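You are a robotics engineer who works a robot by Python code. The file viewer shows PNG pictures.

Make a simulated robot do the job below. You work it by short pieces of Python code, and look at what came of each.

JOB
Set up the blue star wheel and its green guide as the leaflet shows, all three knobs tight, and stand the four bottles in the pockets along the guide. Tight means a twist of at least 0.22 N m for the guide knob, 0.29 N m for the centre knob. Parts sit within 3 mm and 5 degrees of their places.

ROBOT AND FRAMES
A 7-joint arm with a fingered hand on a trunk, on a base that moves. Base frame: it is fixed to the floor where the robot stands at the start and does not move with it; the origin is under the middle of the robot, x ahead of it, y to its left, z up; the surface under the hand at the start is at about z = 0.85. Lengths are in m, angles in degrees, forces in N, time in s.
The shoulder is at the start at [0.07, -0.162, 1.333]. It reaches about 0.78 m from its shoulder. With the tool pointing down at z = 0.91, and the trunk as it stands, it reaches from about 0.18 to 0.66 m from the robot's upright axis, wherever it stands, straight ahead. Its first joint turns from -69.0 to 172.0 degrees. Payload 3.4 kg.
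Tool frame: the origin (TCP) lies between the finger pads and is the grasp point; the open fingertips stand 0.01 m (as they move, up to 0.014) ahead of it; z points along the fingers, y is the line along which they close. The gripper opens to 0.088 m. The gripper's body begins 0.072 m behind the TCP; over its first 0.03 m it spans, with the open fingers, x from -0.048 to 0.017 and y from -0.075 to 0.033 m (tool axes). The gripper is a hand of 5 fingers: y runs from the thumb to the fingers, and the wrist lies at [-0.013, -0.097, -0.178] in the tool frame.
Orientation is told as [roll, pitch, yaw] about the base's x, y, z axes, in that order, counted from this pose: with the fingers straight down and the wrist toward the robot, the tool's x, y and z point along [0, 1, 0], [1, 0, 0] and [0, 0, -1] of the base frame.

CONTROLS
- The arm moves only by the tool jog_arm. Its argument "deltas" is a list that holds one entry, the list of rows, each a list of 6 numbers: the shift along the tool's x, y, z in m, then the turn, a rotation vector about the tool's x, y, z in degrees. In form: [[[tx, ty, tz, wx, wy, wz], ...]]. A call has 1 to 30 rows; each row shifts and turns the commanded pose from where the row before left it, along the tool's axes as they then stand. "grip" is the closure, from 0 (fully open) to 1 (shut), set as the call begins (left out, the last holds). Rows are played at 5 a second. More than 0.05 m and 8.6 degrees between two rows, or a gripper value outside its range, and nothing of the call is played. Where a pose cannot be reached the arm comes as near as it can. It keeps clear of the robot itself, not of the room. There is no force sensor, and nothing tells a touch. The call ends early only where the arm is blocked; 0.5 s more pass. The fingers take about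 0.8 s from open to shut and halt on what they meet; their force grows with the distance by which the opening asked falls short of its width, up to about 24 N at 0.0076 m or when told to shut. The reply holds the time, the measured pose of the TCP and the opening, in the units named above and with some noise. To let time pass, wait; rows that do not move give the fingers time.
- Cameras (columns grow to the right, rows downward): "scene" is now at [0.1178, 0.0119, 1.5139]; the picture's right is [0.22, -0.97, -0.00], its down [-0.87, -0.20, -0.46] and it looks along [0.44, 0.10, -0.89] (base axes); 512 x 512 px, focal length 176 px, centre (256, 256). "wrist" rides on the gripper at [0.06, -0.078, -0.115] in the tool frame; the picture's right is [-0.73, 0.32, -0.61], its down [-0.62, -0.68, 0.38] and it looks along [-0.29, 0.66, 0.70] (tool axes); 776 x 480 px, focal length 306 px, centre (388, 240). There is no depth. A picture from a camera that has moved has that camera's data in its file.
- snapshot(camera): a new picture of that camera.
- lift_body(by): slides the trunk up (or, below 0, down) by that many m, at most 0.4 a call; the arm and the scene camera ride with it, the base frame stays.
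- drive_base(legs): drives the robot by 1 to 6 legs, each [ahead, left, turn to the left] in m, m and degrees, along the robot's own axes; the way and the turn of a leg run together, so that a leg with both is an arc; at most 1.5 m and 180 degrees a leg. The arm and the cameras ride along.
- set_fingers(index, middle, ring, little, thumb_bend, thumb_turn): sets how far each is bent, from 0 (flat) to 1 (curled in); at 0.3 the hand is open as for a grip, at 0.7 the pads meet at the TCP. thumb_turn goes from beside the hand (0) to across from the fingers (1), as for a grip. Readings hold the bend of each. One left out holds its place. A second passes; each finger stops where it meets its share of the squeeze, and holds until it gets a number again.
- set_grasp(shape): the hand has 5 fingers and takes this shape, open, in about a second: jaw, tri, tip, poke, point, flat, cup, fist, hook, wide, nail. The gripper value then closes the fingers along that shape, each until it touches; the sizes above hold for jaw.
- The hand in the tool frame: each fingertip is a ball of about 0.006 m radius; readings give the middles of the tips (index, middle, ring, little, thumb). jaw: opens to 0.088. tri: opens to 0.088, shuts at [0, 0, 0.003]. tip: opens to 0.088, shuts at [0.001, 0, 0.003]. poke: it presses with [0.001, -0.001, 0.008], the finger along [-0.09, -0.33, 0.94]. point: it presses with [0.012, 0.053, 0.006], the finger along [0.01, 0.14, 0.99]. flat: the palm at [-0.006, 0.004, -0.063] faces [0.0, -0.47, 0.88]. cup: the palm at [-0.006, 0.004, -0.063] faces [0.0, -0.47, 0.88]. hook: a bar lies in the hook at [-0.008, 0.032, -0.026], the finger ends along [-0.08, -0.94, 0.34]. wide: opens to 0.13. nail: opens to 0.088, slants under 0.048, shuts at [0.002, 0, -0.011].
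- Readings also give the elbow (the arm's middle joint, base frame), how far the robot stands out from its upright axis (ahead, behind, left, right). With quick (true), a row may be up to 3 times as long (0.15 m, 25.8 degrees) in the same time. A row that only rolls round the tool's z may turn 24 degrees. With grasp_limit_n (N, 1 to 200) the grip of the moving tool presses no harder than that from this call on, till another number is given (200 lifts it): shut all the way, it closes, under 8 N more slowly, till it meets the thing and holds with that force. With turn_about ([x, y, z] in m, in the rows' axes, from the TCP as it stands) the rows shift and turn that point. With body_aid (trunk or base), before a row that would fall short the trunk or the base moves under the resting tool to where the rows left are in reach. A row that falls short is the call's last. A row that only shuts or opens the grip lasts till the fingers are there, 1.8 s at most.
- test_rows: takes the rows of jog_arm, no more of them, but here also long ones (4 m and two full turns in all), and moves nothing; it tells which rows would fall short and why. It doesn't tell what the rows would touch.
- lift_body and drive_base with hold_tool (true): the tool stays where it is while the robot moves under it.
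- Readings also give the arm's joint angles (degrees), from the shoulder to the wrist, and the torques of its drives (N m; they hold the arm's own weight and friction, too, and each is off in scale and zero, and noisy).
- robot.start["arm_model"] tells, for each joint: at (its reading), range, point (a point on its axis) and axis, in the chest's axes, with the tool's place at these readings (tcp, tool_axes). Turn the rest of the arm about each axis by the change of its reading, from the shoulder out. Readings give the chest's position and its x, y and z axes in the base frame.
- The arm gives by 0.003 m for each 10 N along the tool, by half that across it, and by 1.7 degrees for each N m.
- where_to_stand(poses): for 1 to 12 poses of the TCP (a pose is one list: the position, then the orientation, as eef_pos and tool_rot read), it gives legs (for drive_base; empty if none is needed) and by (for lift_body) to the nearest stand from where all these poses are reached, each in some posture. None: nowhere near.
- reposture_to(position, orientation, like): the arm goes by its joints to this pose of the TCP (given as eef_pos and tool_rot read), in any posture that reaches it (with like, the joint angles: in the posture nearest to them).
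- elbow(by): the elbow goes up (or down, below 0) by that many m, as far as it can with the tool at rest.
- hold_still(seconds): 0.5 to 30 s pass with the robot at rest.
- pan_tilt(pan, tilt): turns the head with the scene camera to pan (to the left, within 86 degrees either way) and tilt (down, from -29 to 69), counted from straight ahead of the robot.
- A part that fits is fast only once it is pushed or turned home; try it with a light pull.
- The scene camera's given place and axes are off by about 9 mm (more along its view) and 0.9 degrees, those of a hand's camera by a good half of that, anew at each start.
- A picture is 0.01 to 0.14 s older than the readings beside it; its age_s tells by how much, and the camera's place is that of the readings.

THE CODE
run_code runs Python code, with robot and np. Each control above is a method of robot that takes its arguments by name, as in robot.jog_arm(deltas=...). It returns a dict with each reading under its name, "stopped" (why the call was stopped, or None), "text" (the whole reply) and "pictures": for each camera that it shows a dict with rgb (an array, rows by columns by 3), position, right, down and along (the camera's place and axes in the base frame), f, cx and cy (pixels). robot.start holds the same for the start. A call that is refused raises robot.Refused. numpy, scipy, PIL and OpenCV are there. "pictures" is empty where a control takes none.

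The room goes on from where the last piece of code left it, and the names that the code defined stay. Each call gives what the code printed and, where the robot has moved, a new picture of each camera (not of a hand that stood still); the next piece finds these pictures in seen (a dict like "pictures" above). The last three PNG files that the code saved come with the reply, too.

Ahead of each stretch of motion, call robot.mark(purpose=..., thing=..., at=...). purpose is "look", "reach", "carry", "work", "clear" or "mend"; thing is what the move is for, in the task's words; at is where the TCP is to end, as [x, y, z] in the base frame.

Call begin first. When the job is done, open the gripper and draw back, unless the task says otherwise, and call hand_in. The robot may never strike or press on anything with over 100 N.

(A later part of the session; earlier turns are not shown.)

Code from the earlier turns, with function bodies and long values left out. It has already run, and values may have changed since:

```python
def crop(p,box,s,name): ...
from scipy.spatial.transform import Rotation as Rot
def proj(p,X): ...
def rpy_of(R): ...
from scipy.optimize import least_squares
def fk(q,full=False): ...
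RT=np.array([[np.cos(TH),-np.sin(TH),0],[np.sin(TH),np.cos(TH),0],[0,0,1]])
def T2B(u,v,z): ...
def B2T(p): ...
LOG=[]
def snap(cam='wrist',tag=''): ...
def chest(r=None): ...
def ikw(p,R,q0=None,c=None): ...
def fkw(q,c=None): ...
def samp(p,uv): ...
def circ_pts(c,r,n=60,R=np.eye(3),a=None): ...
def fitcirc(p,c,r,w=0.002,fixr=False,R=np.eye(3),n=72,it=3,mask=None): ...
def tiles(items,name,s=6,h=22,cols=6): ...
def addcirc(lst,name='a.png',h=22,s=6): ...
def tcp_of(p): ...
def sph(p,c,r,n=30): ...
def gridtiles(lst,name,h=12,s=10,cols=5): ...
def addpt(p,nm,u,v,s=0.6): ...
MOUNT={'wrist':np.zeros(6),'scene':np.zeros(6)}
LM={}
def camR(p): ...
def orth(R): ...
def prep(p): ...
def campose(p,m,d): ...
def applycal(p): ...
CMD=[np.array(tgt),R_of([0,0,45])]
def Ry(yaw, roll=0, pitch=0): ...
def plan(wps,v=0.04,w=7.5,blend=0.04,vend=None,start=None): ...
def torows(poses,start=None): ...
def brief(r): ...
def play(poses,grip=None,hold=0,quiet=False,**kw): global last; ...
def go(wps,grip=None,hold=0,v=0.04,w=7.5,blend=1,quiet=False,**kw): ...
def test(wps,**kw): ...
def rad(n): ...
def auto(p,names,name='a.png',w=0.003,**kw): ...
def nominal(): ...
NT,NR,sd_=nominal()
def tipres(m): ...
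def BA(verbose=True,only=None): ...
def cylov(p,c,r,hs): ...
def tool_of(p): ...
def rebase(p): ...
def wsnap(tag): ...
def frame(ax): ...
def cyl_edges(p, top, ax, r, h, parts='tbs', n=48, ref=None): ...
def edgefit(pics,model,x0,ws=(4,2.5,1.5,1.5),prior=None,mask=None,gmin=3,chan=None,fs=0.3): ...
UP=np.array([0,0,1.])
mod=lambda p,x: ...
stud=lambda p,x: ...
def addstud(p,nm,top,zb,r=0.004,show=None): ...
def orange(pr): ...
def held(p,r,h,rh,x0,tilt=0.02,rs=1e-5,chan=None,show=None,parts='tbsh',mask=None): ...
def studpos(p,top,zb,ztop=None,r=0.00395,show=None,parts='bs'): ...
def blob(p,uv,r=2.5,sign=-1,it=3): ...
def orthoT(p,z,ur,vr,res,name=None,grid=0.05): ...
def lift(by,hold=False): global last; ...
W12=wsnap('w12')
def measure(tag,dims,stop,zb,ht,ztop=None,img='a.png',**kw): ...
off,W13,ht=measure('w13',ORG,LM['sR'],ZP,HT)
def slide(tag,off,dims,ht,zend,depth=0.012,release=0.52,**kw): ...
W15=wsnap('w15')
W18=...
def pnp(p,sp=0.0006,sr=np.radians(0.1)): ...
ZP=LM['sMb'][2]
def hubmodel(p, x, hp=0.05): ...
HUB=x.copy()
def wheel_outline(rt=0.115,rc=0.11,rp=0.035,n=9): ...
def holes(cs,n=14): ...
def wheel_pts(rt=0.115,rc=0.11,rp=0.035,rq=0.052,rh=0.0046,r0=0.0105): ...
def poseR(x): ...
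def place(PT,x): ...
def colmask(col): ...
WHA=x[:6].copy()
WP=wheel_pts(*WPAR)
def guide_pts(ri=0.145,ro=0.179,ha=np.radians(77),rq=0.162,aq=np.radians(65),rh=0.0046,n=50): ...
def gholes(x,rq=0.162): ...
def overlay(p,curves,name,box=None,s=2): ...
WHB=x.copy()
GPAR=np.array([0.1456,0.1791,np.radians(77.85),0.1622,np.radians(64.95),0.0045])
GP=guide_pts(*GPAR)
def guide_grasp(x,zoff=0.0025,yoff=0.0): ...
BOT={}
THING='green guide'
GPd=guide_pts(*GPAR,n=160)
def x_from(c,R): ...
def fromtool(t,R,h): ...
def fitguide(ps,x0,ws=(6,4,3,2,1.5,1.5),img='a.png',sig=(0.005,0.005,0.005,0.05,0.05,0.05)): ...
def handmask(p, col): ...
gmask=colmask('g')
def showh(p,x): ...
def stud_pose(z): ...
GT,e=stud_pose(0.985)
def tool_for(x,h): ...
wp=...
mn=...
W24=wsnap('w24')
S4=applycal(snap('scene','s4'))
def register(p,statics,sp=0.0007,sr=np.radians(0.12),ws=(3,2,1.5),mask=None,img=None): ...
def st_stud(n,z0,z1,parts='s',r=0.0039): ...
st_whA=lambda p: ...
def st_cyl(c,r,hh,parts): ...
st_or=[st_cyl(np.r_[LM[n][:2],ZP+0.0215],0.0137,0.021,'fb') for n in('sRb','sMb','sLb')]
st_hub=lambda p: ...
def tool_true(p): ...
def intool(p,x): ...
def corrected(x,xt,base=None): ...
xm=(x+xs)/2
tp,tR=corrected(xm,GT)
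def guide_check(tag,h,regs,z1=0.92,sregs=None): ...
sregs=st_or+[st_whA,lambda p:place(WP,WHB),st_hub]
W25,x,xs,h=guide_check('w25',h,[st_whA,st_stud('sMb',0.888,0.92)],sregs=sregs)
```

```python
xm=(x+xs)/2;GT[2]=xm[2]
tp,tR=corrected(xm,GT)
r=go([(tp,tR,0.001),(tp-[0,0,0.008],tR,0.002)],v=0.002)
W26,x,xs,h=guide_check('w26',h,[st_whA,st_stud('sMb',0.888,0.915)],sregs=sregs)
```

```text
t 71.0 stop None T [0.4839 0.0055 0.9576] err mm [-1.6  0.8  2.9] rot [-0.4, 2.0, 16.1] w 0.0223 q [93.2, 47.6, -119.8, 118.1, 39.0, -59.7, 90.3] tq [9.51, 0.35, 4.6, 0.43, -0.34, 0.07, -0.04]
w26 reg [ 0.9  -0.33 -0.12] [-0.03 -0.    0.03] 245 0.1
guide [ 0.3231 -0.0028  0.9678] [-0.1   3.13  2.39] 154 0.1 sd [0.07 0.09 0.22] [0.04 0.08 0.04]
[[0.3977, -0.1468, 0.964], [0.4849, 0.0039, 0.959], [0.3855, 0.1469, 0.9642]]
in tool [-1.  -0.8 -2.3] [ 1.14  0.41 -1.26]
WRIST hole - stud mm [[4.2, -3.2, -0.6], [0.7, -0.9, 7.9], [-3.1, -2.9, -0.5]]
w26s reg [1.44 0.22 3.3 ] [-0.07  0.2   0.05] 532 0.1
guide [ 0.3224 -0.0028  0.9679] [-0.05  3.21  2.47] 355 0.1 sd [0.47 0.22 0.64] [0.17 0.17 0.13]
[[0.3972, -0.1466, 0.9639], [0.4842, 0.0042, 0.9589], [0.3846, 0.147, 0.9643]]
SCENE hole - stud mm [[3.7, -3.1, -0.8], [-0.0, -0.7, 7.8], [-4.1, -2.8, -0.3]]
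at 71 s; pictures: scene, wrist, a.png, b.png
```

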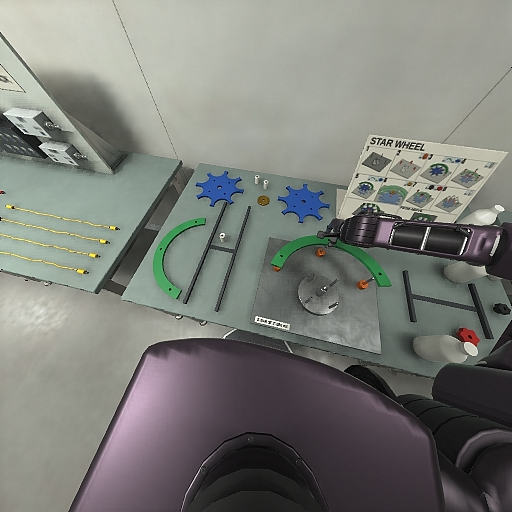

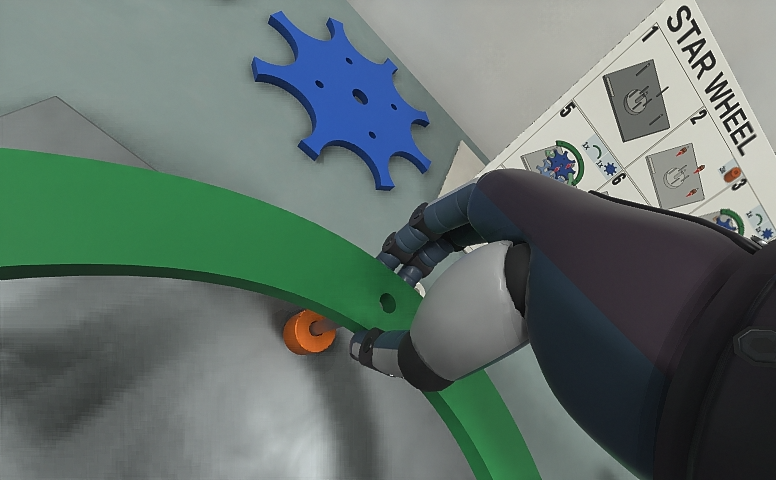

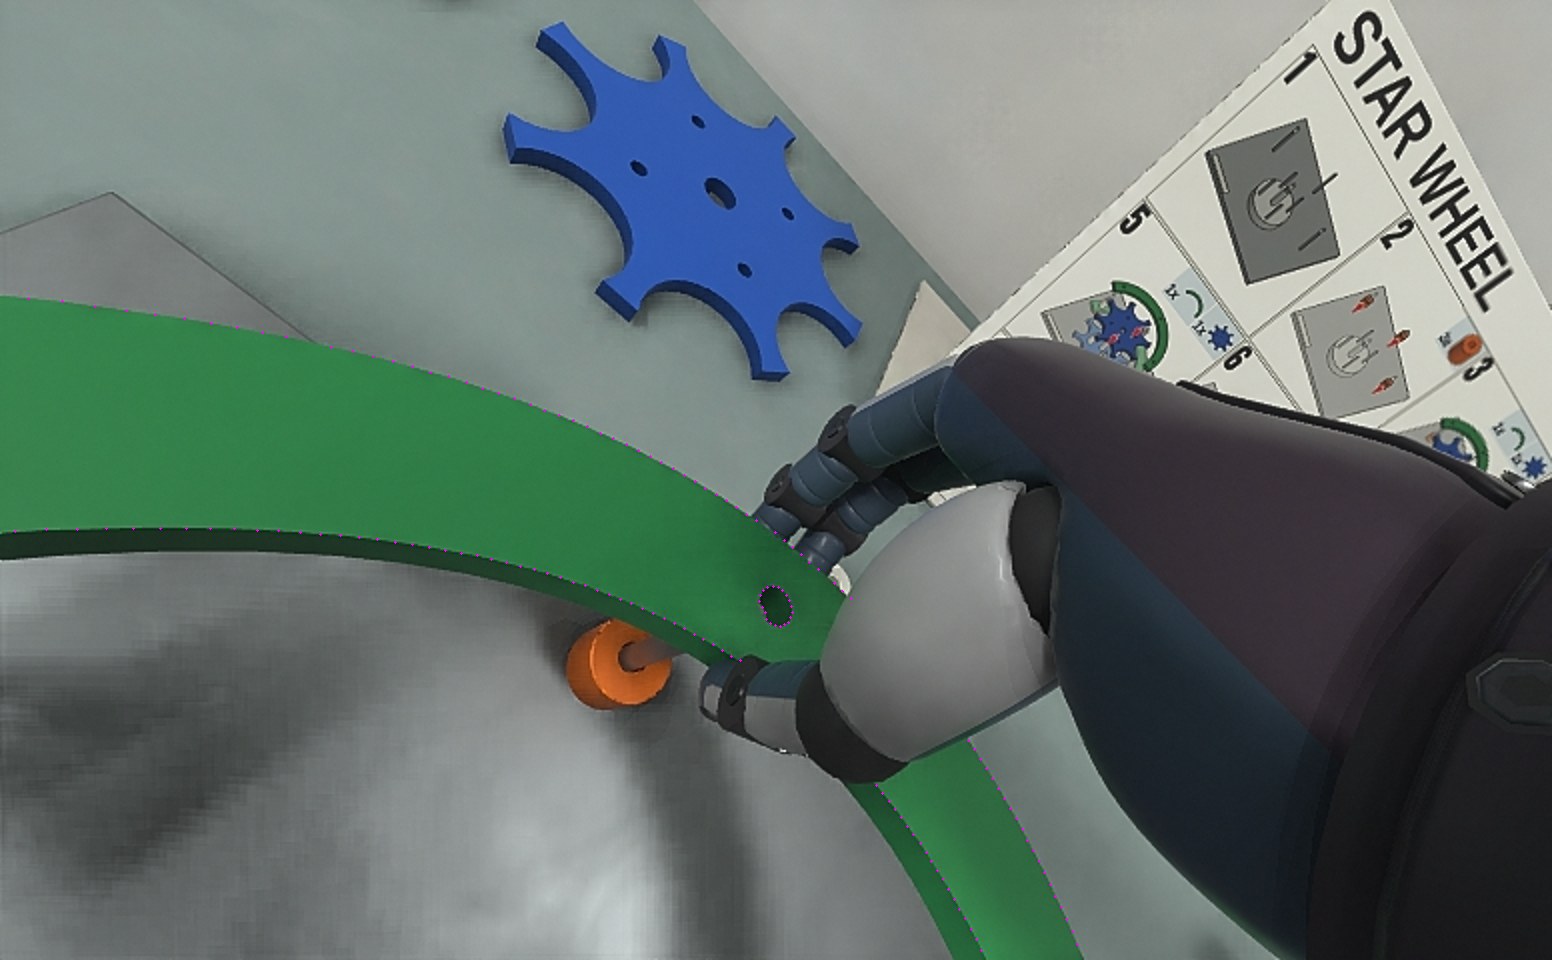

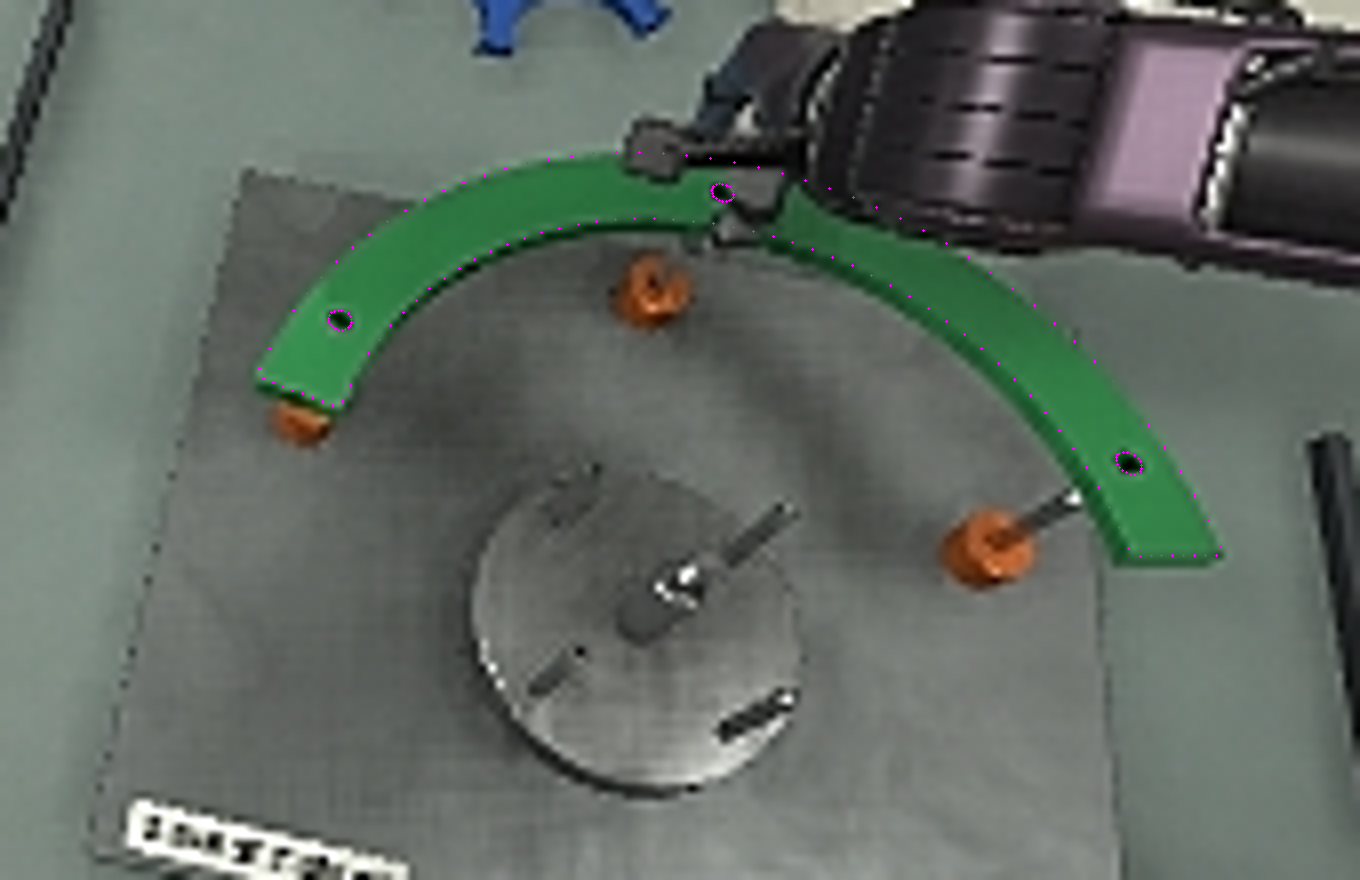

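```python
SXY=gholes(GT,0.1622)  # studs, fitted to the guide's hole pattern
def pose_at(k,zbot,roll,pitch=0,yaw=0,dxy=(0,0)):
    # guide pose with hole k over its stud, its lower mouth at height zbot
    a=np.r_[np.radians(roll),np.radians(pitch),GT[5]+np.radians(yaw)];R=poseR(a);t=(-GPAR[4],0,GPAR[4])[k]
    loc=np.array([0.1622*np.cos(t),0.1622*np.sin(t),-0.01])
    return np.r_[np.r_[SXY[k,:2],zbot]+T2B(dxy[0],dxy[1],0)-R@loc,a]
ZS=LM['sR'][2]
robot.mark(purpose='mend',thing=THING,at=list(CMD[0]+[0,0,0.012]))
hfree=intool(W25,np.r_[T2B(0.3223,0.0034,0.9667),np.radians([0.32,-0.17,0.7])])
tp,tR=tool_for(pose_at(0,ZS+0.003,1.5),hfree)
r=go([(CMD[0]+[0,0,0.009],None,0.004),(tp,tR,0.004)],w=1)
def guide_check(tag,h,regs,sregs=None,img=True):
    p=wsnap(tag);register(p,regs)
    x=fitguide([p],fromtool(*tool_true(p),h),ws=(9,6,4,3,2,1.5,1.5),img=None);h=showh(p,x)
    S=SXY.copy();S[:,2]=[ZS,LM['sM'][2],ZS]
    low=lambda x:gholes(x,0.1622)-poseR(x[3:6])[:,2]*0.01
    print('WRIST mouth - stud mm',((low(x)-S)@RT*1e3).round(1).tolist())
    s=applycal(snap('scene',tag+'s'));register(s,sregs,sp=0.002,sr=np.radians(0.2),ws=(1.5,1,1))
    xs=fitguide([s],x,ws=(1.5,1,1),img=None,sig=(0.005,0.005,0.0002,0.001,0.001,0.05))
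    print('SCENE mouth - stud mm',((low(xs)-S)@RT*1e3).round(1).tolist())
    c=proj(s,np.r_[GT[:2],0.93]+T2B(0.06,0,0))
    if img:overlay(s,[proj(s,place(GP,x)[0])],'b.png',(int(c[0]-85),int(c[1]-55),int(c[0]+85),int(c[1]+55)),8)
    return p,x,xs,h
# the spacer on the middle stud and the plate's edges as further references
xo,i=edgefit([W12,W13,W15,W18],lambda p,x:cyl_edges(p,x[:3],UP,0.0137,0.021,'fbs'),np.r_[LM['sMb'][:2],ZP+0.0215]);print(B2T(xo),i['n'],i['med'])
st_oM=st_cyl(xo,0.0137,0.021,'fbs')
gregs=[st_whA,st_stud('sMb',0.888,0.92),st_oM]
W27,x,xs,h=guide_check('w27',hfree,gregs,sregs)
```

```text
t 72.7 stop None T [0.4867 0.0044 0.9709] err mm [ 0.7 -0.6  1.6] rot [1.4, 1.5, 16.2] w 0.0222 q [94.7, 49.3, -118.6, 119.2, 40.7, -58.8, 89.1] tq [10.0, 0.17, 5.09, 0.73, -0.45, 0.09, 0.03]
[0.48411787 0.00465835 0.88254883] 314 0.3
w27 reg [ 0.34 -0.33  0.59] [-0.12  0.01 -0.03] 318 0.1
guide [ 0.3237 -0.0063  0.9741] [1.57 0.36 3.68] 152 0.1 sd [0.07 0.09 0.23] [0.04 0.08 0.05]
[[0.4017, -0.1485, 0.9697], [0.4856, 0.0041, 0.9733], [0.3829, 0.1447, 0.9778]]
in tool [-0.6 -1.5 -2.2] [-1.19  0.25 -2.56]
WRIST mouth - stud mm [[8.2, -4.5, 5.1], [1.1, -0.4, 22.3], [-5.7, -5.1, 13.2]]
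w27s reg [1.41 0.28 3.27] [-0.06  0.19  0.04] 526 0.1
guide [ 0.3236 -0.0067  0.9738] [1.63 0.4  3.87] 362 0.1 sd [0.39 0.17 0.5 ] [0.13 0.11 0.11]
[[0.402, -0.1486, 0.9692], [0.4854, 0.0042, 0.973], [0.3822, 0.1445, 0.9777]]
SCENE mouth - stud mm [[8.5, -4.6, 4.6], [0.9, -0.2, 21.9], [-6.3, -5.3, 13.1]]
at 73 s; pictures: scene, wrist, b.png
```

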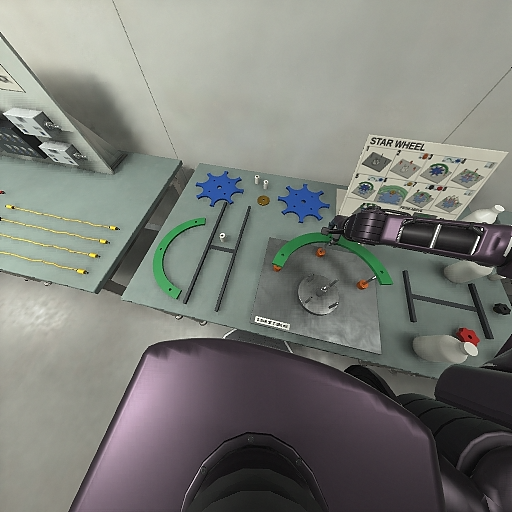

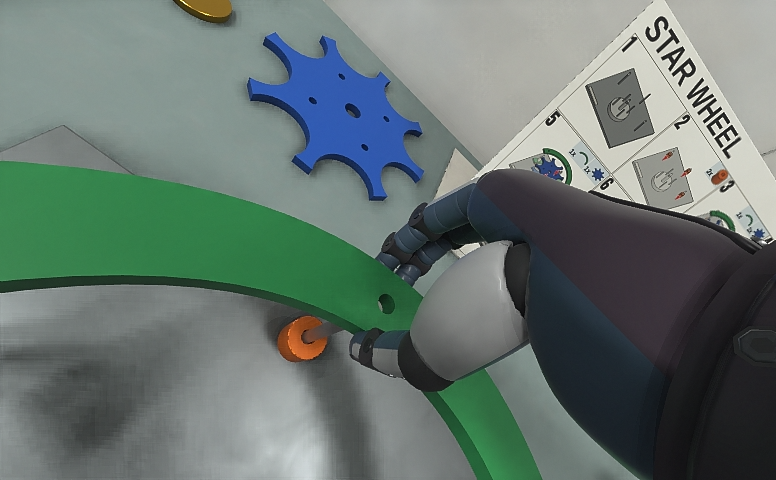

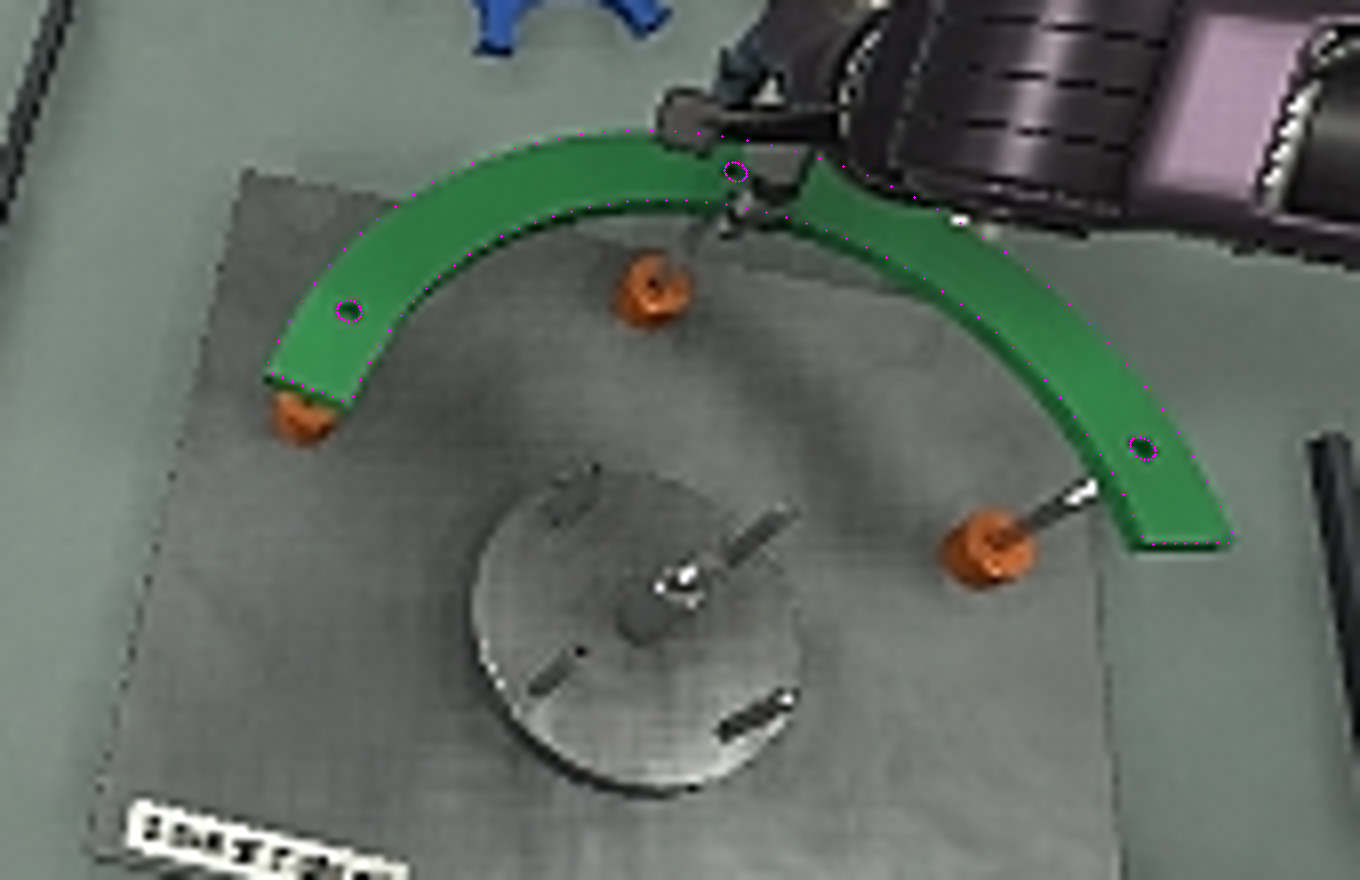

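```python
xm=(x+xs)/2
tp,tR=corrected(xm,pose_at(0,ZS+0.0025,1.3))
r=go([(tp+[0,0,0.002],tR,0.004),(tp,tR,0.002)],w=1.0,hold=1)
W28,x,xs,h=guide_check('w28',h,gregs,sregs,img=False);print(r['fingertips'])
```

```text
t 74.2 stop None T [0.4847 0.0062 0.9676] err mm [-0.3  0.9  1. ] rot [1.2, 1.3, 13.4] w 0.0222 q [93.6, 48.7, -118.1, 119.8, 39.5, -61.5, 92.6] tq [9.68, 0.13, 5.08, 0.64, -0.44, 0.1, 0.0]
w28 reg [-0.06 -0.26  0.41] [-0.02 -0.05 -0.05] 312 0.1
guide [0.3216 0.006  0.9694] [ 0.49 -0.48 -0.34] 154 0.1 sd [0.07 0.09 0.25] [0.05 0.09 0.04]
[[0.3894, -0.1414, 0.9687], [0.4838, 0.005, 0.9708], [0.3911, 0.1525, 0.9713]]
in tool [-0.1 -1.7 -2.2] [-1.68 -0.67 -1.34]
WRIST mouth - stud mm [[-3.9, 2.5, 4.1], [-0.6, 0.3, 19.7], [2.8, 2.5, 6.6]]
w28s reg [1.72 0.34 3.72] [-0.06  0.22  0.03] 530 0.1
guide [0.3217 0.0058 0.9694] [ 0.48 -0.19 -0.35] 360 0.1 sd [0.34 0.16 0.33] [0.09 0.17 0.1 ]
[[0.3895, -0.1416, 0.9684], [0.4839, 0.0048, 0.9699], [0.3913, 0.1523, 0.9708]]
SCENE mouth - stud mm [[-3.9, 2.2, 3.7], [-0.5, 0.1, 18.9], [2.9, 2.3, 6.2]]
[[0.0075, 0.0176, 0.0035], [-0.0057, 0.0177, 0.0028], [-0.0222, -0.0038, -0.056], [-0.0312, -0.0051, -0.0585], [-0.0001, -0.0215, 0.0022]]
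at 74 s; pictures: scene, wrist
```

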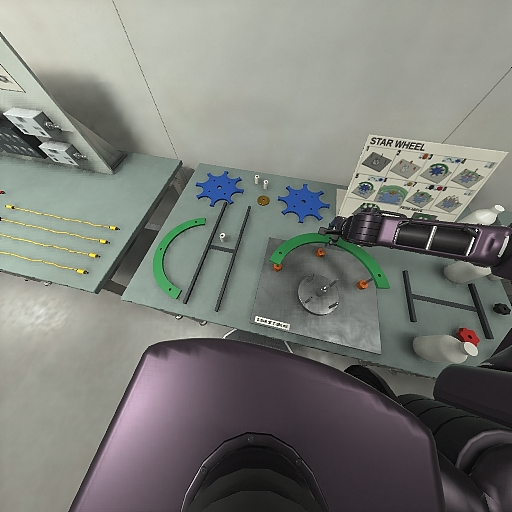

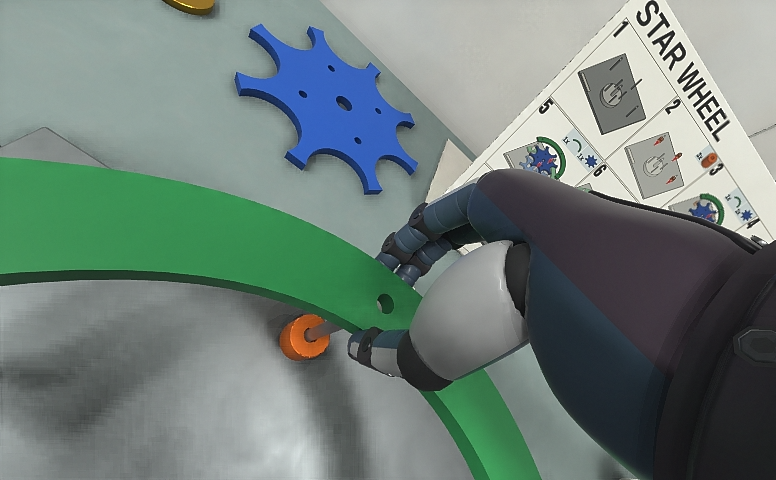

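```python
import io,contextlib
def quiet(f,*a,**k):
    with contextlib.redirect_stdout(io.StringIO()): return f(*a,**k)
def hrep(h):
    return ((h[0]+h[1]@[0.1622,0,0])*1e3).round(1),np.degrees(Rot.from_matrix(h[1]@np.array([[0,1,0],[1,0,0],[0,0,-1]])).as_rotvec()).round(2)
for k in range(6):
    r=robot.hold_still(seconds=0.5);last=r
    p=wsnap('hs');LOG.pop();x_=quiet(fitguide,[p],fromtool(*tool_true(p),h),ws=(9,6,4,3,2,1.5,1.5),img=None);h=intool(p,x_)
    print(r['time_s'],*hrep(h),r['grip_width'],r['bend'],r['fingertips'][0],r['fingertips'][1],r['fingertips'][4])
```

```text
74.7 [-0.1 -1.8 -2.2] [-1.74 -0.56 -1.34] 0.0222 [0.6, 0.6, 1.0, 1.0, 0.55, 1.0] [0.0075, 0.0176, 0.0035] [-0.0057, 0.0177, 0.0028] [-0.0001, -0.0215, 0.0022]
75.2 [ 0.4 -1.9 -2.1] [-2.02 -1.05  0.31] 0.0221 [0.6, 0.6, 1.0, 1.0, 0.55, 1.0] [0.0075, 0.0176, 0.0035] [-0.0059, 0.0168, 0.003] [0.001, -0.0207, 0.0017]
75.7 [ 0.4 -1.9 -2.2] [-1.99 -1.16  0.29] 0.0221 [0.6, 0.6, 1.0, 1.0, 0.55, 1.0] [0.0075, 0.0176, 0.0035] [-0.0059, 0.0168, 0.003] [0.001, -0.0207, 0.0017]
76.2 [ 0.4 -1.9 -2.2] [-2.04 -1.13  0.3 ] 0.0221 [0.6, 0.6, 1.0, 1.0, 0.55, 1.0] [0.0075, 0.0176, 0.0035] [-0.0059, 0.0168, 0.003] [0.001, -0.0207, 0.0017]
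76.8 [ 0.4 -1.9 -2.2] [-2.   -1.15  0.31] 0.0221 [0.6, 0.6, 1.0, 1.0, 0.55, 1.0] [0.0075, 0.0176, 0.0035] [-0.0059, 0.0168, 0.003] [0.001, -0.0207, 0.0017]
77.3 [ 0.4 -1.9 -2.2] [-2.02 -1.15  0.31] 0.0221 [0.6, 0.6, 1.0, 1.0, 0.55, 1.0] [0.0075, 0.0176, 0.0035] [-0.0059, 0.0168, 0.003] [0.001, -0.0207, 0.0017]
at 77 s; pictures: scene, wrist
```

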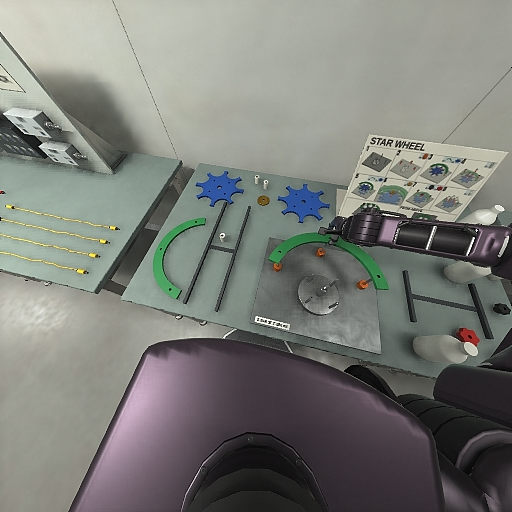

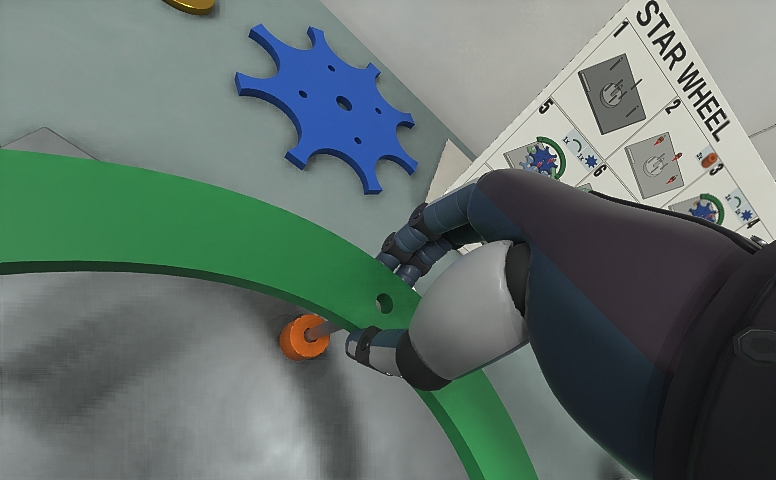

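```python
W29,x,xs,h=quiet(guide_check,'w29',h,gregs,sregs,img=False)
def grep(x,xs,h):
    S=SXY.copy();S[:,2]=[ZS,LM['sM'][2],ZS]
    low=lambda x:gholes(x,0.1622)-poseR(x[3:6])[:,2]*0.01
    print('W',((low(x)-S)@RT*1e3).round(1).tolist(),np.degrees(x[3:]).round(2));print('S',((low(xs)-S)@RT*1e3).round(1).tolist(),*hrep(h))
grep(x,xs,h)
tp,tR=corrected((x+xs)/2,pose_at(0,ZS+0.0015,1.0))
r=go([(tp+[0,0,0.0015],tR,0.003),(tp,tR,0.002)],w=1.0,hold=1)
W30,x,xs,h=quiet(guide_check,'w30',h,gregs,sregs,img=False);grep(x,xs,h)
```

```text
W [[-8.2, 5.7, 4.9], [-0.7, 0.8, 19.8], [6.9, 5.5, 4.9]] [-0.03 -0.78 -1.98]
S [[-8.2, 5.5, 4.9], [-0.9, 0.8, 19.8], [6.5, 5.4, 4.8]] [ 0.4 -1.9 -2.2] [-2.02 -1.15  0.3 ]
t 79.1 stop None T [0.4869 0.0051 0.966 ] err mm [1.  0.6 1.5] rot [1.9, 2.1, 16.1] w 0.0217 q [93.7, 49.5, -118.3, 118.6, 40.9, -57.9, 88.9] tq [9.87, 0.25, 5.1, 1.06, -0.5, 0.12, 0.01]
W [[3.3, -1.3, 4.8], [0.0, 0.7, 16.9], [-3.2, -1.5, 2.7]] [-0.41  0.25  2.23]
S [[3.3, -1.6, 4.3], [-0.2, 0.6, 16.6], [-3.6, -1.8, 2.6]] [ 0.4 -1.9 -2. ] [-1.88 -2.32 -1.13]
at 79 s; pictures: scene, wrist
```

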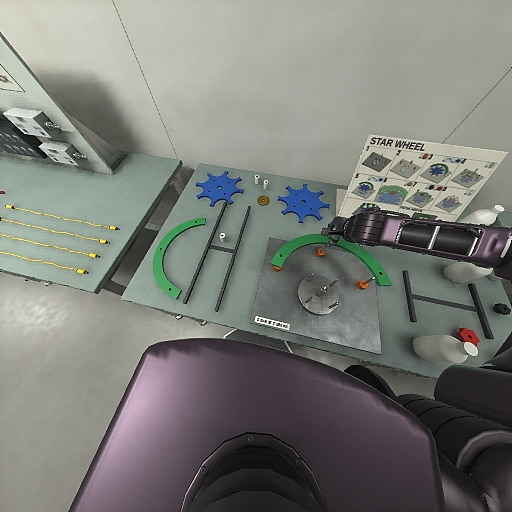

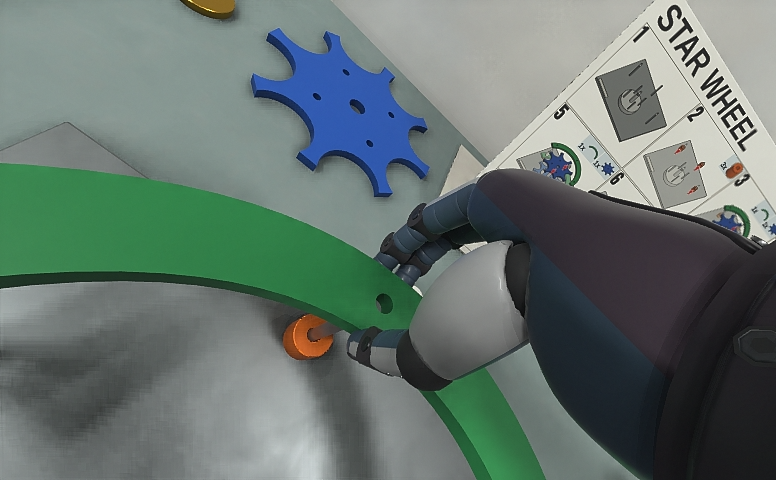

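```python
def mouth(x):
    S=SXY.copy();S[:,2]=[ZS,LM['sM'][2],ZS]
    return (gholes(x,0.1622)-poseR(x[3:6])[:,2]*0.01-S)@RT
for k in range(3):
    xm=(x+xs)/2
    if np.linalg.norm(mouth(xm)[:,:2],axis=1).max()<0.0007: break
    tp,tR=corrected(xm,pose_at(0,ZS+0.0015,0.0))
    r=go([(tp,tR,0.003)],w=1.0,hold=1)
    Wg,x,xs,h=quiet(guide_check,'w31',h,gregs,sregs,img=False);grep(x,xs,h)
xm=(x+xs)/2
if np.linalg.norm(mouth(xm)[:,:2],axis=1).max()<0.0007:
    robot.mark(purpose='carry',thing=THING,at=list(T2B(0.484,0.005,0.89)))
    r=go([(CMD[0]-[0,0,mouth(xm)[[0,2],2].max()+0.003],None,0.002)])
    Wg,x,xs,h=quiet(guide_check,'w32',h,gregs,sregs);grep(x,xs,h)
```

```text
t 80.3 stop None T [0.4858 0.0046 0.9636] err mm [-0.2  0.9  0.8] rot [2.7, 1.9, 15.0] w 0.0217 q [92.9, 49.9, -117.9, 118.7, 39.8, -58.1, 90.4] tq [9.83, -0.45, 5.2, 0.54, -0.35, 0.21, -0.01]
W [[-0.4, -0.7, 0.3], [-0.7, -0.5, 14.7], [-1.1, -0.8, 1.2]] [ 0.18 -0.18  1.1 ]
S [[-0.6, -0.7, 0.3], [-1.3, -0.3, 14.8], [-1.9, -0.7, 1.4]] [ 0.4 -2.  -2. ] [-1.96 -2.53 -1.19]
t 81.0 stop None T [0.4863 0.0041 0.9649] err mm [-0.6 -0.1  1.7] rot [2.2, 2.2, 15.0] w 0.0217 q [93.1, 49.3, -117.9, 118.5, 40.6, -58.6, 90.0] tq [9.6, -0.07, 5.22, 0.71, -0.46, 0.15, 0.04]
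W [[0.5, 0.3, 2.4], [0.2, 0.5, 15.4], [-0.1, 0.3, 1.7]] [-0.15  0.12  1.07]
S [[0.9, 0.1, 1.7], [0.1, 0.6, 14.9], [-0.7, 0.1, 1.4]] [ 0.4 -2.  -1.9] [-2.04 -2.27 -1.17]
t 81.5 stop None T [0.487  0.0044 0.9651] err mm [0.2 0.8 2. ] rot [2.1, 2.1, 14.5] w 0.0211 q [93.0, 49.5, -117.8, 118.6, 40.4, -58.9, 90.4] tq [9.72, 0.05, 5.2, 0.89, -0.43, 0.11, 0.02]
W [[-11.7, 7.5, 2.2], [-0.0, -0.3, 15.2], [12.0, 6.9, 2.1]] [ 0.01  0.31 -3.65]
S [[-11.4, 7.1, 1.5], [-0.0, -0.5, 14.6], [11.7, 6.6, 1.5]] [ 0.8 -2.1 -1.8] [-1.83 -2.12  3.05]
at 82 s; pictures: scene, wrist
```

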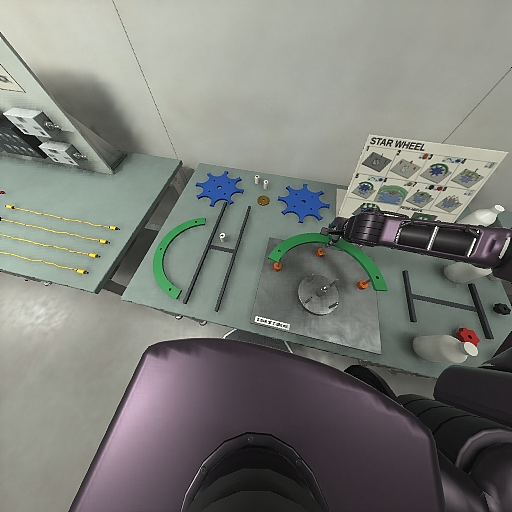

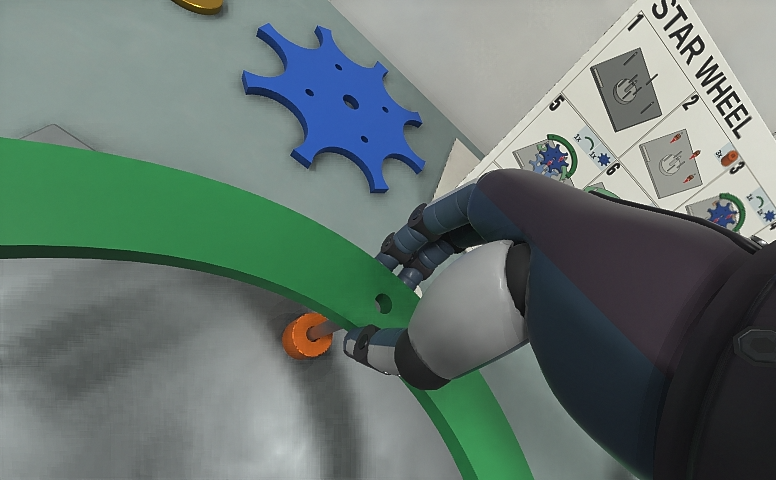

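```python
def guide_try(zs=None,depth=0.004,tol=0.0022):
    global x,xs,h,Wg
    xm=(x+xs)/2
    if np.linalg.norm(mouth(xm)[:,:2],axis=1).max()>tol:
        tp,tR=corrected(xm,pose_at(0,ZS+0.002,0.0))
        r=play([((CMD[0]+tp)/2,orth(CMD[1]+tR)),(tp,tR)])
        Wg,x,xs,h=quiet(guide_check,'wg',h,gregs,sregs,img=False);grep(x,xs,h)
        xm=(x+xs)/2
    if np.linalg.norm(mouth(xm)[:,:2],axis=1).max()<=tol:
        gap=mouth(xm)[[0,2],2].mean()
        tp,tR=corrected(xm,pose_at(0,ZS+gap,0.0));dz=np.array([0,0,1.])
        r=play([(tp,tR),(tp-dz*gap*0.7,tR),(tp-dz*(gap+depth*0.4),tR),(tp-dz*(gap+depth),tR)])
        Wg,x,xs,h=quiet(guide_check,'wg',h,gregs,sregs);grep(x,xs,h)
robot.mark(purpose='carry',thing=THING,at=list(T2B(0.484,0.005,0.89)))
guide_try()
```

```text
t 82.4 stop None T [0.486  0.0052 0.9646] err mm [-0.8  1.   0.8] rot [2.4, 1.5, 19.2] w 0.0212 q [94.0, 50.3, -119.5, 118.4, 39.9, -54.6, 86.6] tq [9.98, -0.2, 5.26, 0.72, -0.37, 0.16, 0.06]
W [[6.2, -4.2, -0.7], [0.1, -0.7, 15.8], [-5.8, -4.7, 3.7]] [ 0.89 -0.37  3.3 ]
S [[5.9, -4.4, -0.5], [-0.1, -0.9, 16.1], [-5.9, -4.9, 4.0]] [ 0.3 -2.1 -1.8] [-1.92 -1.41  0.85]
at 82 s; pictures: scene, wrist
```

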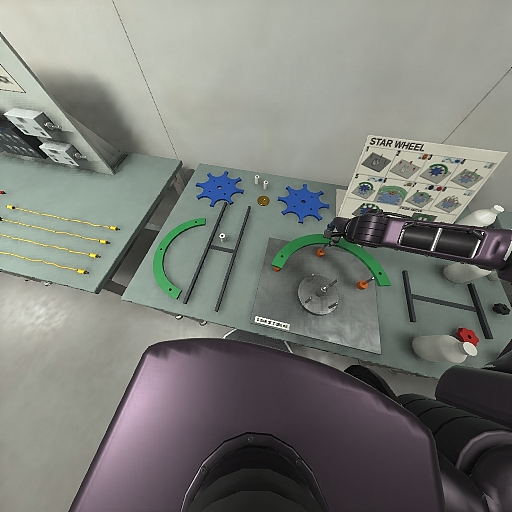

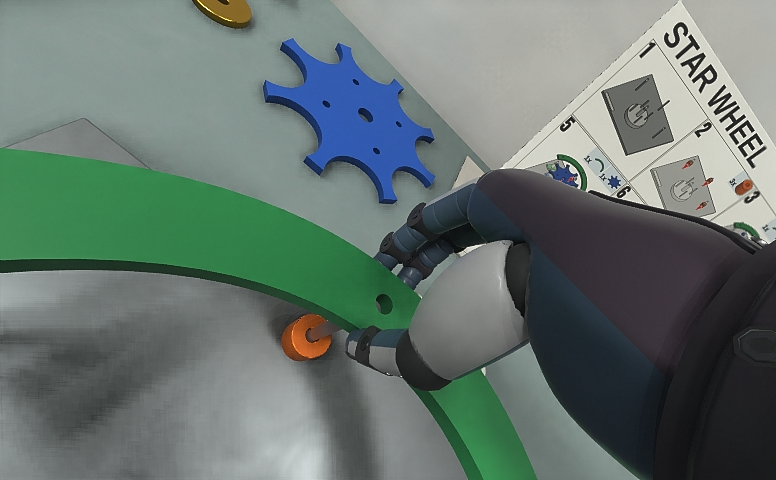

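```python
def Rz(a): return Rot.from_euler('z',a,degrees=True).as_matrix()
def guide_sweep(pre=0.003,over=0.8,step=0.55,roll=0.0):
    global x,xs,h,Wg
    xm=(x+xs)/2;e=np.degrees(xm[5]-GT[5])
    # level, middle hole over its stud, ends preloaded, yaw as it is
    tp,tR=corrected(xm,pose_at(1,ZS-pre,roll,yaw=e))
    a=-e-np.sign(e)*over;n=max(2,int(np.ceil(abs(a)/step)));piv=np.r_[SXY[1,:2],tp[2]]
    P=[(tp,tR)]+[(piv+Rz(a*k/n)@(tp-piv),Rz(a*k/n)@tR) for k in range(1,n+1)]
    r=play(P)
    Wg,x,xs,h=quiet(guide_check,'wg',h,gregs,sregs);grep(x,xs,h)
guide_sweep()
```

```text
t 84.2 stop None T [0.486  0.0057 0.9602] err mm [-0.9  0.7  1.7] rot [1.4, 2.1, 15.9] w 0.0213 q [92.8, 48.6, -118.8, 117.8, 39.7, -58.2, 89.8] tq [10.11, -0.51, 5.14, 0.62, -0.42, 0.08, 0.04]
W [[-3.5, 1.4, -0.8], [-4.0, 1.7, 16.0], [-2.7, 0.8, -19.4]] [-3.5  -7.79  1.07]
S [[4.8, -4.1, -7.7], [3.4, -3.3, 8.9], [3.7, -4.7, -26.6]] [ 2.3 -7.8 -7. ] [-9.87 -4.92 -0.2 ]
at 84 s; pictures: scene, wrist, b.png
```

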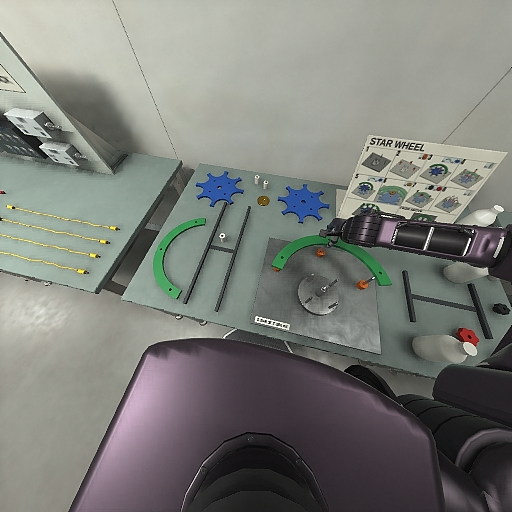

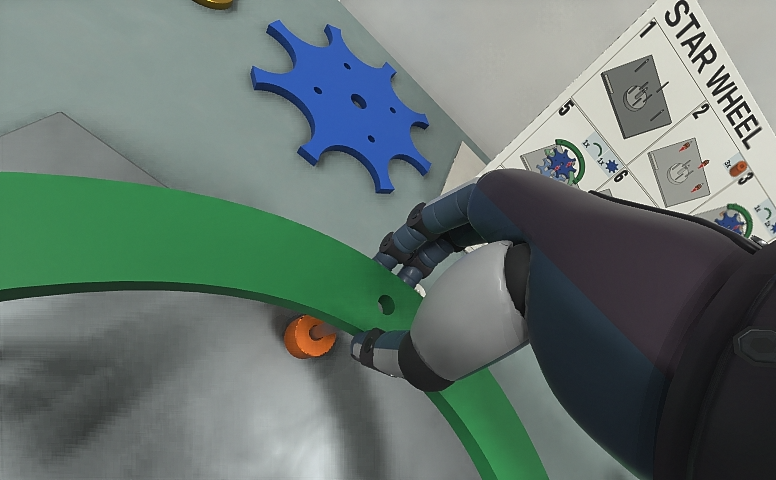

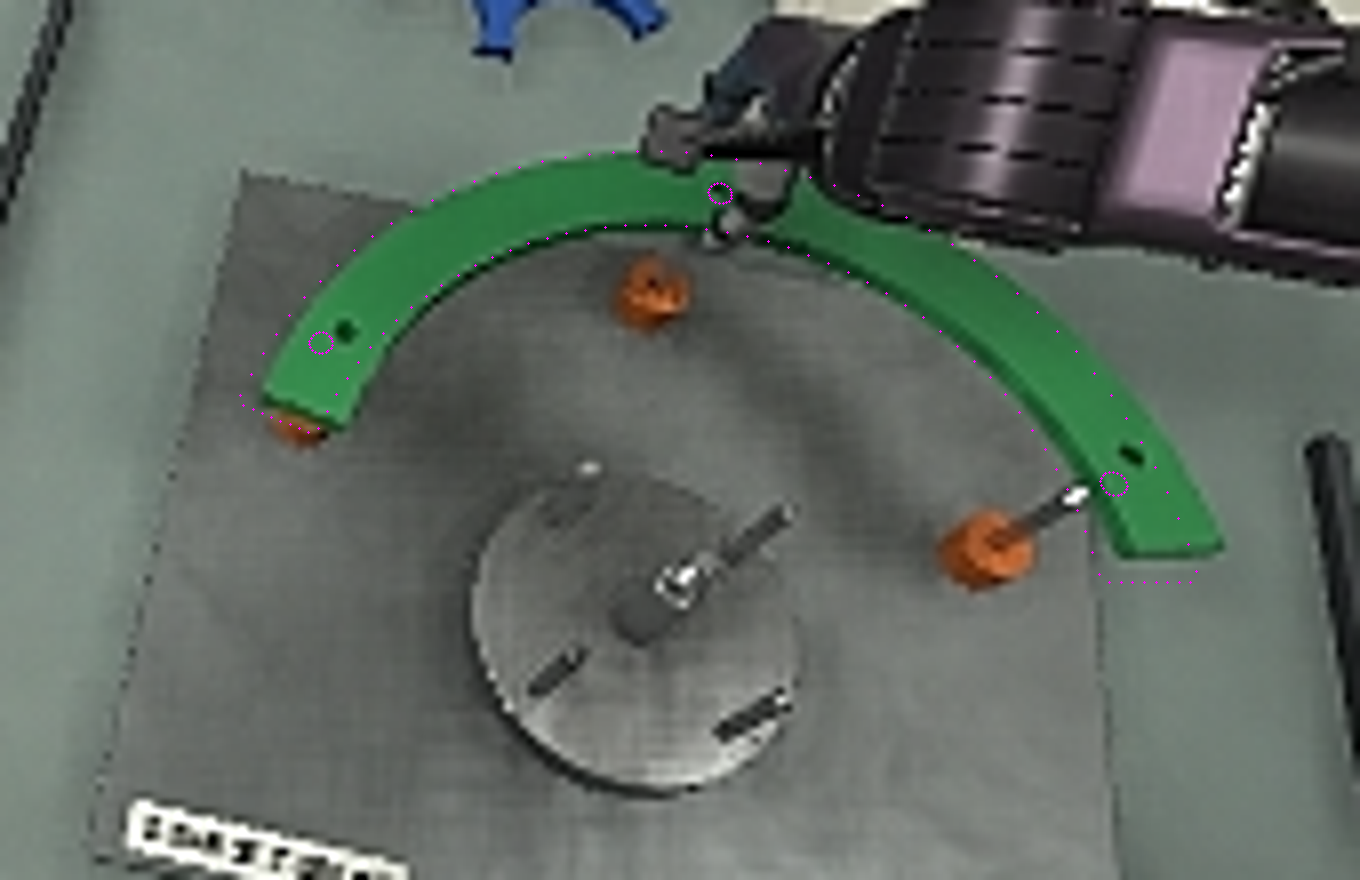

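```python
def fitguide_ms(p,h0):
    t,R=tool_true(p);best=None
    for dy in(0,-2,2,-4,4,-6,6):
        for dp in(0,2.5):
            piv=h0[0]+h0[1]@[0.1622,0,0];D=Rot.from_euler('xz',[dp,dy],degrees=True).as_matrix()
            x0=fromtool(t,R,(piv+D@(h0[0]-piv),D@h0[1]))
            x,i=edgefit([p],lambda p,x:place(GPd,x),x0,ws=(7,4,2.5,1.5),mask=gmask,prior=lambda y:(y-x0)/np.array((0.005,0.005,0.005,0.05,0.05,0.05)))
            E,N,ok=i['dat'][0];e=np.abs(((proj(p,place(GPd,x)[0])-E)*N).sum(1))[ok];sc_=(e<0.4).sum()
            if best is None or sc_>best[0]:best=(sc_,x)
            if sc_>135:return x,sc_
    return best[1],best[0]
def guide_check(tag,h,regs,sregs=None,img=True):
    p=wsnap(tag);register(p,regs)
    x,n=fitguide_ms(p,h);h=intool(p,x);p['n']=n
    s=applycal(snap('scene',tag+'s'));register(s,sregs,sp=0.002,sr=np.radians(0.2),ws=(1.5,1,1))
    xs=fitguide([s],x,ws=(1.5,1,1),img=None,sig=(0.005,0.005,0.0002,0.001,0.001,0.05))
    c=proj(s,np.r_[GT[:2],0.93]+T2B(0.06,0,0))
    if img:overlay(s,[proj(s,place(GP,x)[0])],'b.png',(int(c[0]-85),int(c[1]-55),int(c[0]+85),int(c[1]+55)),8)
    return p,x,xs,h
Wg,x,xs,h=quiet(guide_check,'wg',hfree,gregs,sregs);print(Wg['n']);grep(x,xs,h);print(last['fingertips'],last['bend'])
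```

```text
140
W [[8.0, -5.0, -0.7], [0.4, -0.6, 10.6], [-6.8, -5.6, -1.0]] [-0.15  1.3   3.86]
S [[7.5, -5.3, -1.0], [-0.1, -0.9, 10.3], [-7.2, -5.9, -1.0]] [-0.8 -1.8 -1.9] [-0.8  -1.44 -2.95]
[[0.0075, 0.0175, 0.0031], [-0.0074, 0.0181, 0.0027], [-0.0222, -0.0038, -0.056], [-0.0312, -0.0051, -0.0585], [-0.0015, -0.0205, 0.0021]] [0.6, 0.6, 1.0, 1.0, 0.6, 1.0]
at 84 s; pictures: b.png
```

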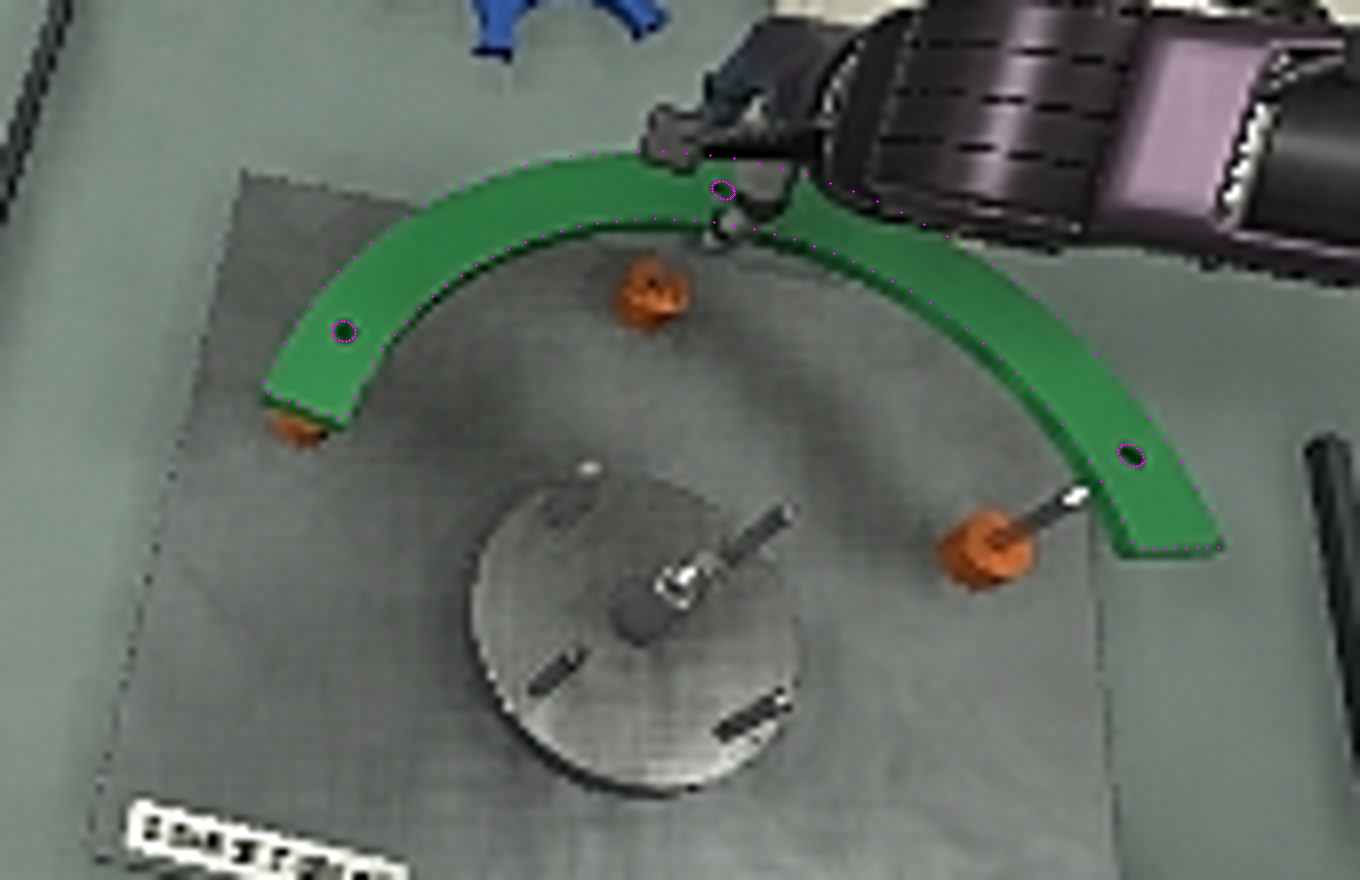

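```python
m=mouth((x+xs)/2)
d=T2B(-m[2,0],-m[2,1],0)*0.75
r=go([(CMD[0]+d,None,0.003)])
Wg,x,xs,h=quiet(guide_check,'wg',h,gregs,sregs,img=False);print(Wg['n']);grep(x,xs,h)
```

```text
t 85.3 stop None T [0.4912 0.01   0.9603] err mm [-0.9  0.7  1.8] rot [1.4, 2.1, 16.0] w 0.0214 q [92.7, 47.5, -118.4, 116.6, 40.4, -58.0, 89.4] tq [9.72, -0.34, 5.26, 0.58, -0.48, 0.17, 0.04]
144
W [[11.0, 1.5, -1.0], [5.6, 4.7, 10.7], [0.4, 1.1, -2.2]] [-0.26  0.75  3.04]
S [[10.5, 1.2, -1.1], [5.2, 4.3, 10.8], [0.2, 0.8, -2.1]] [ 0.3 -2.  -1.8] [-1.32 -1.55 -2.1 ]
at 85 s; pictures: scene, wrist
```

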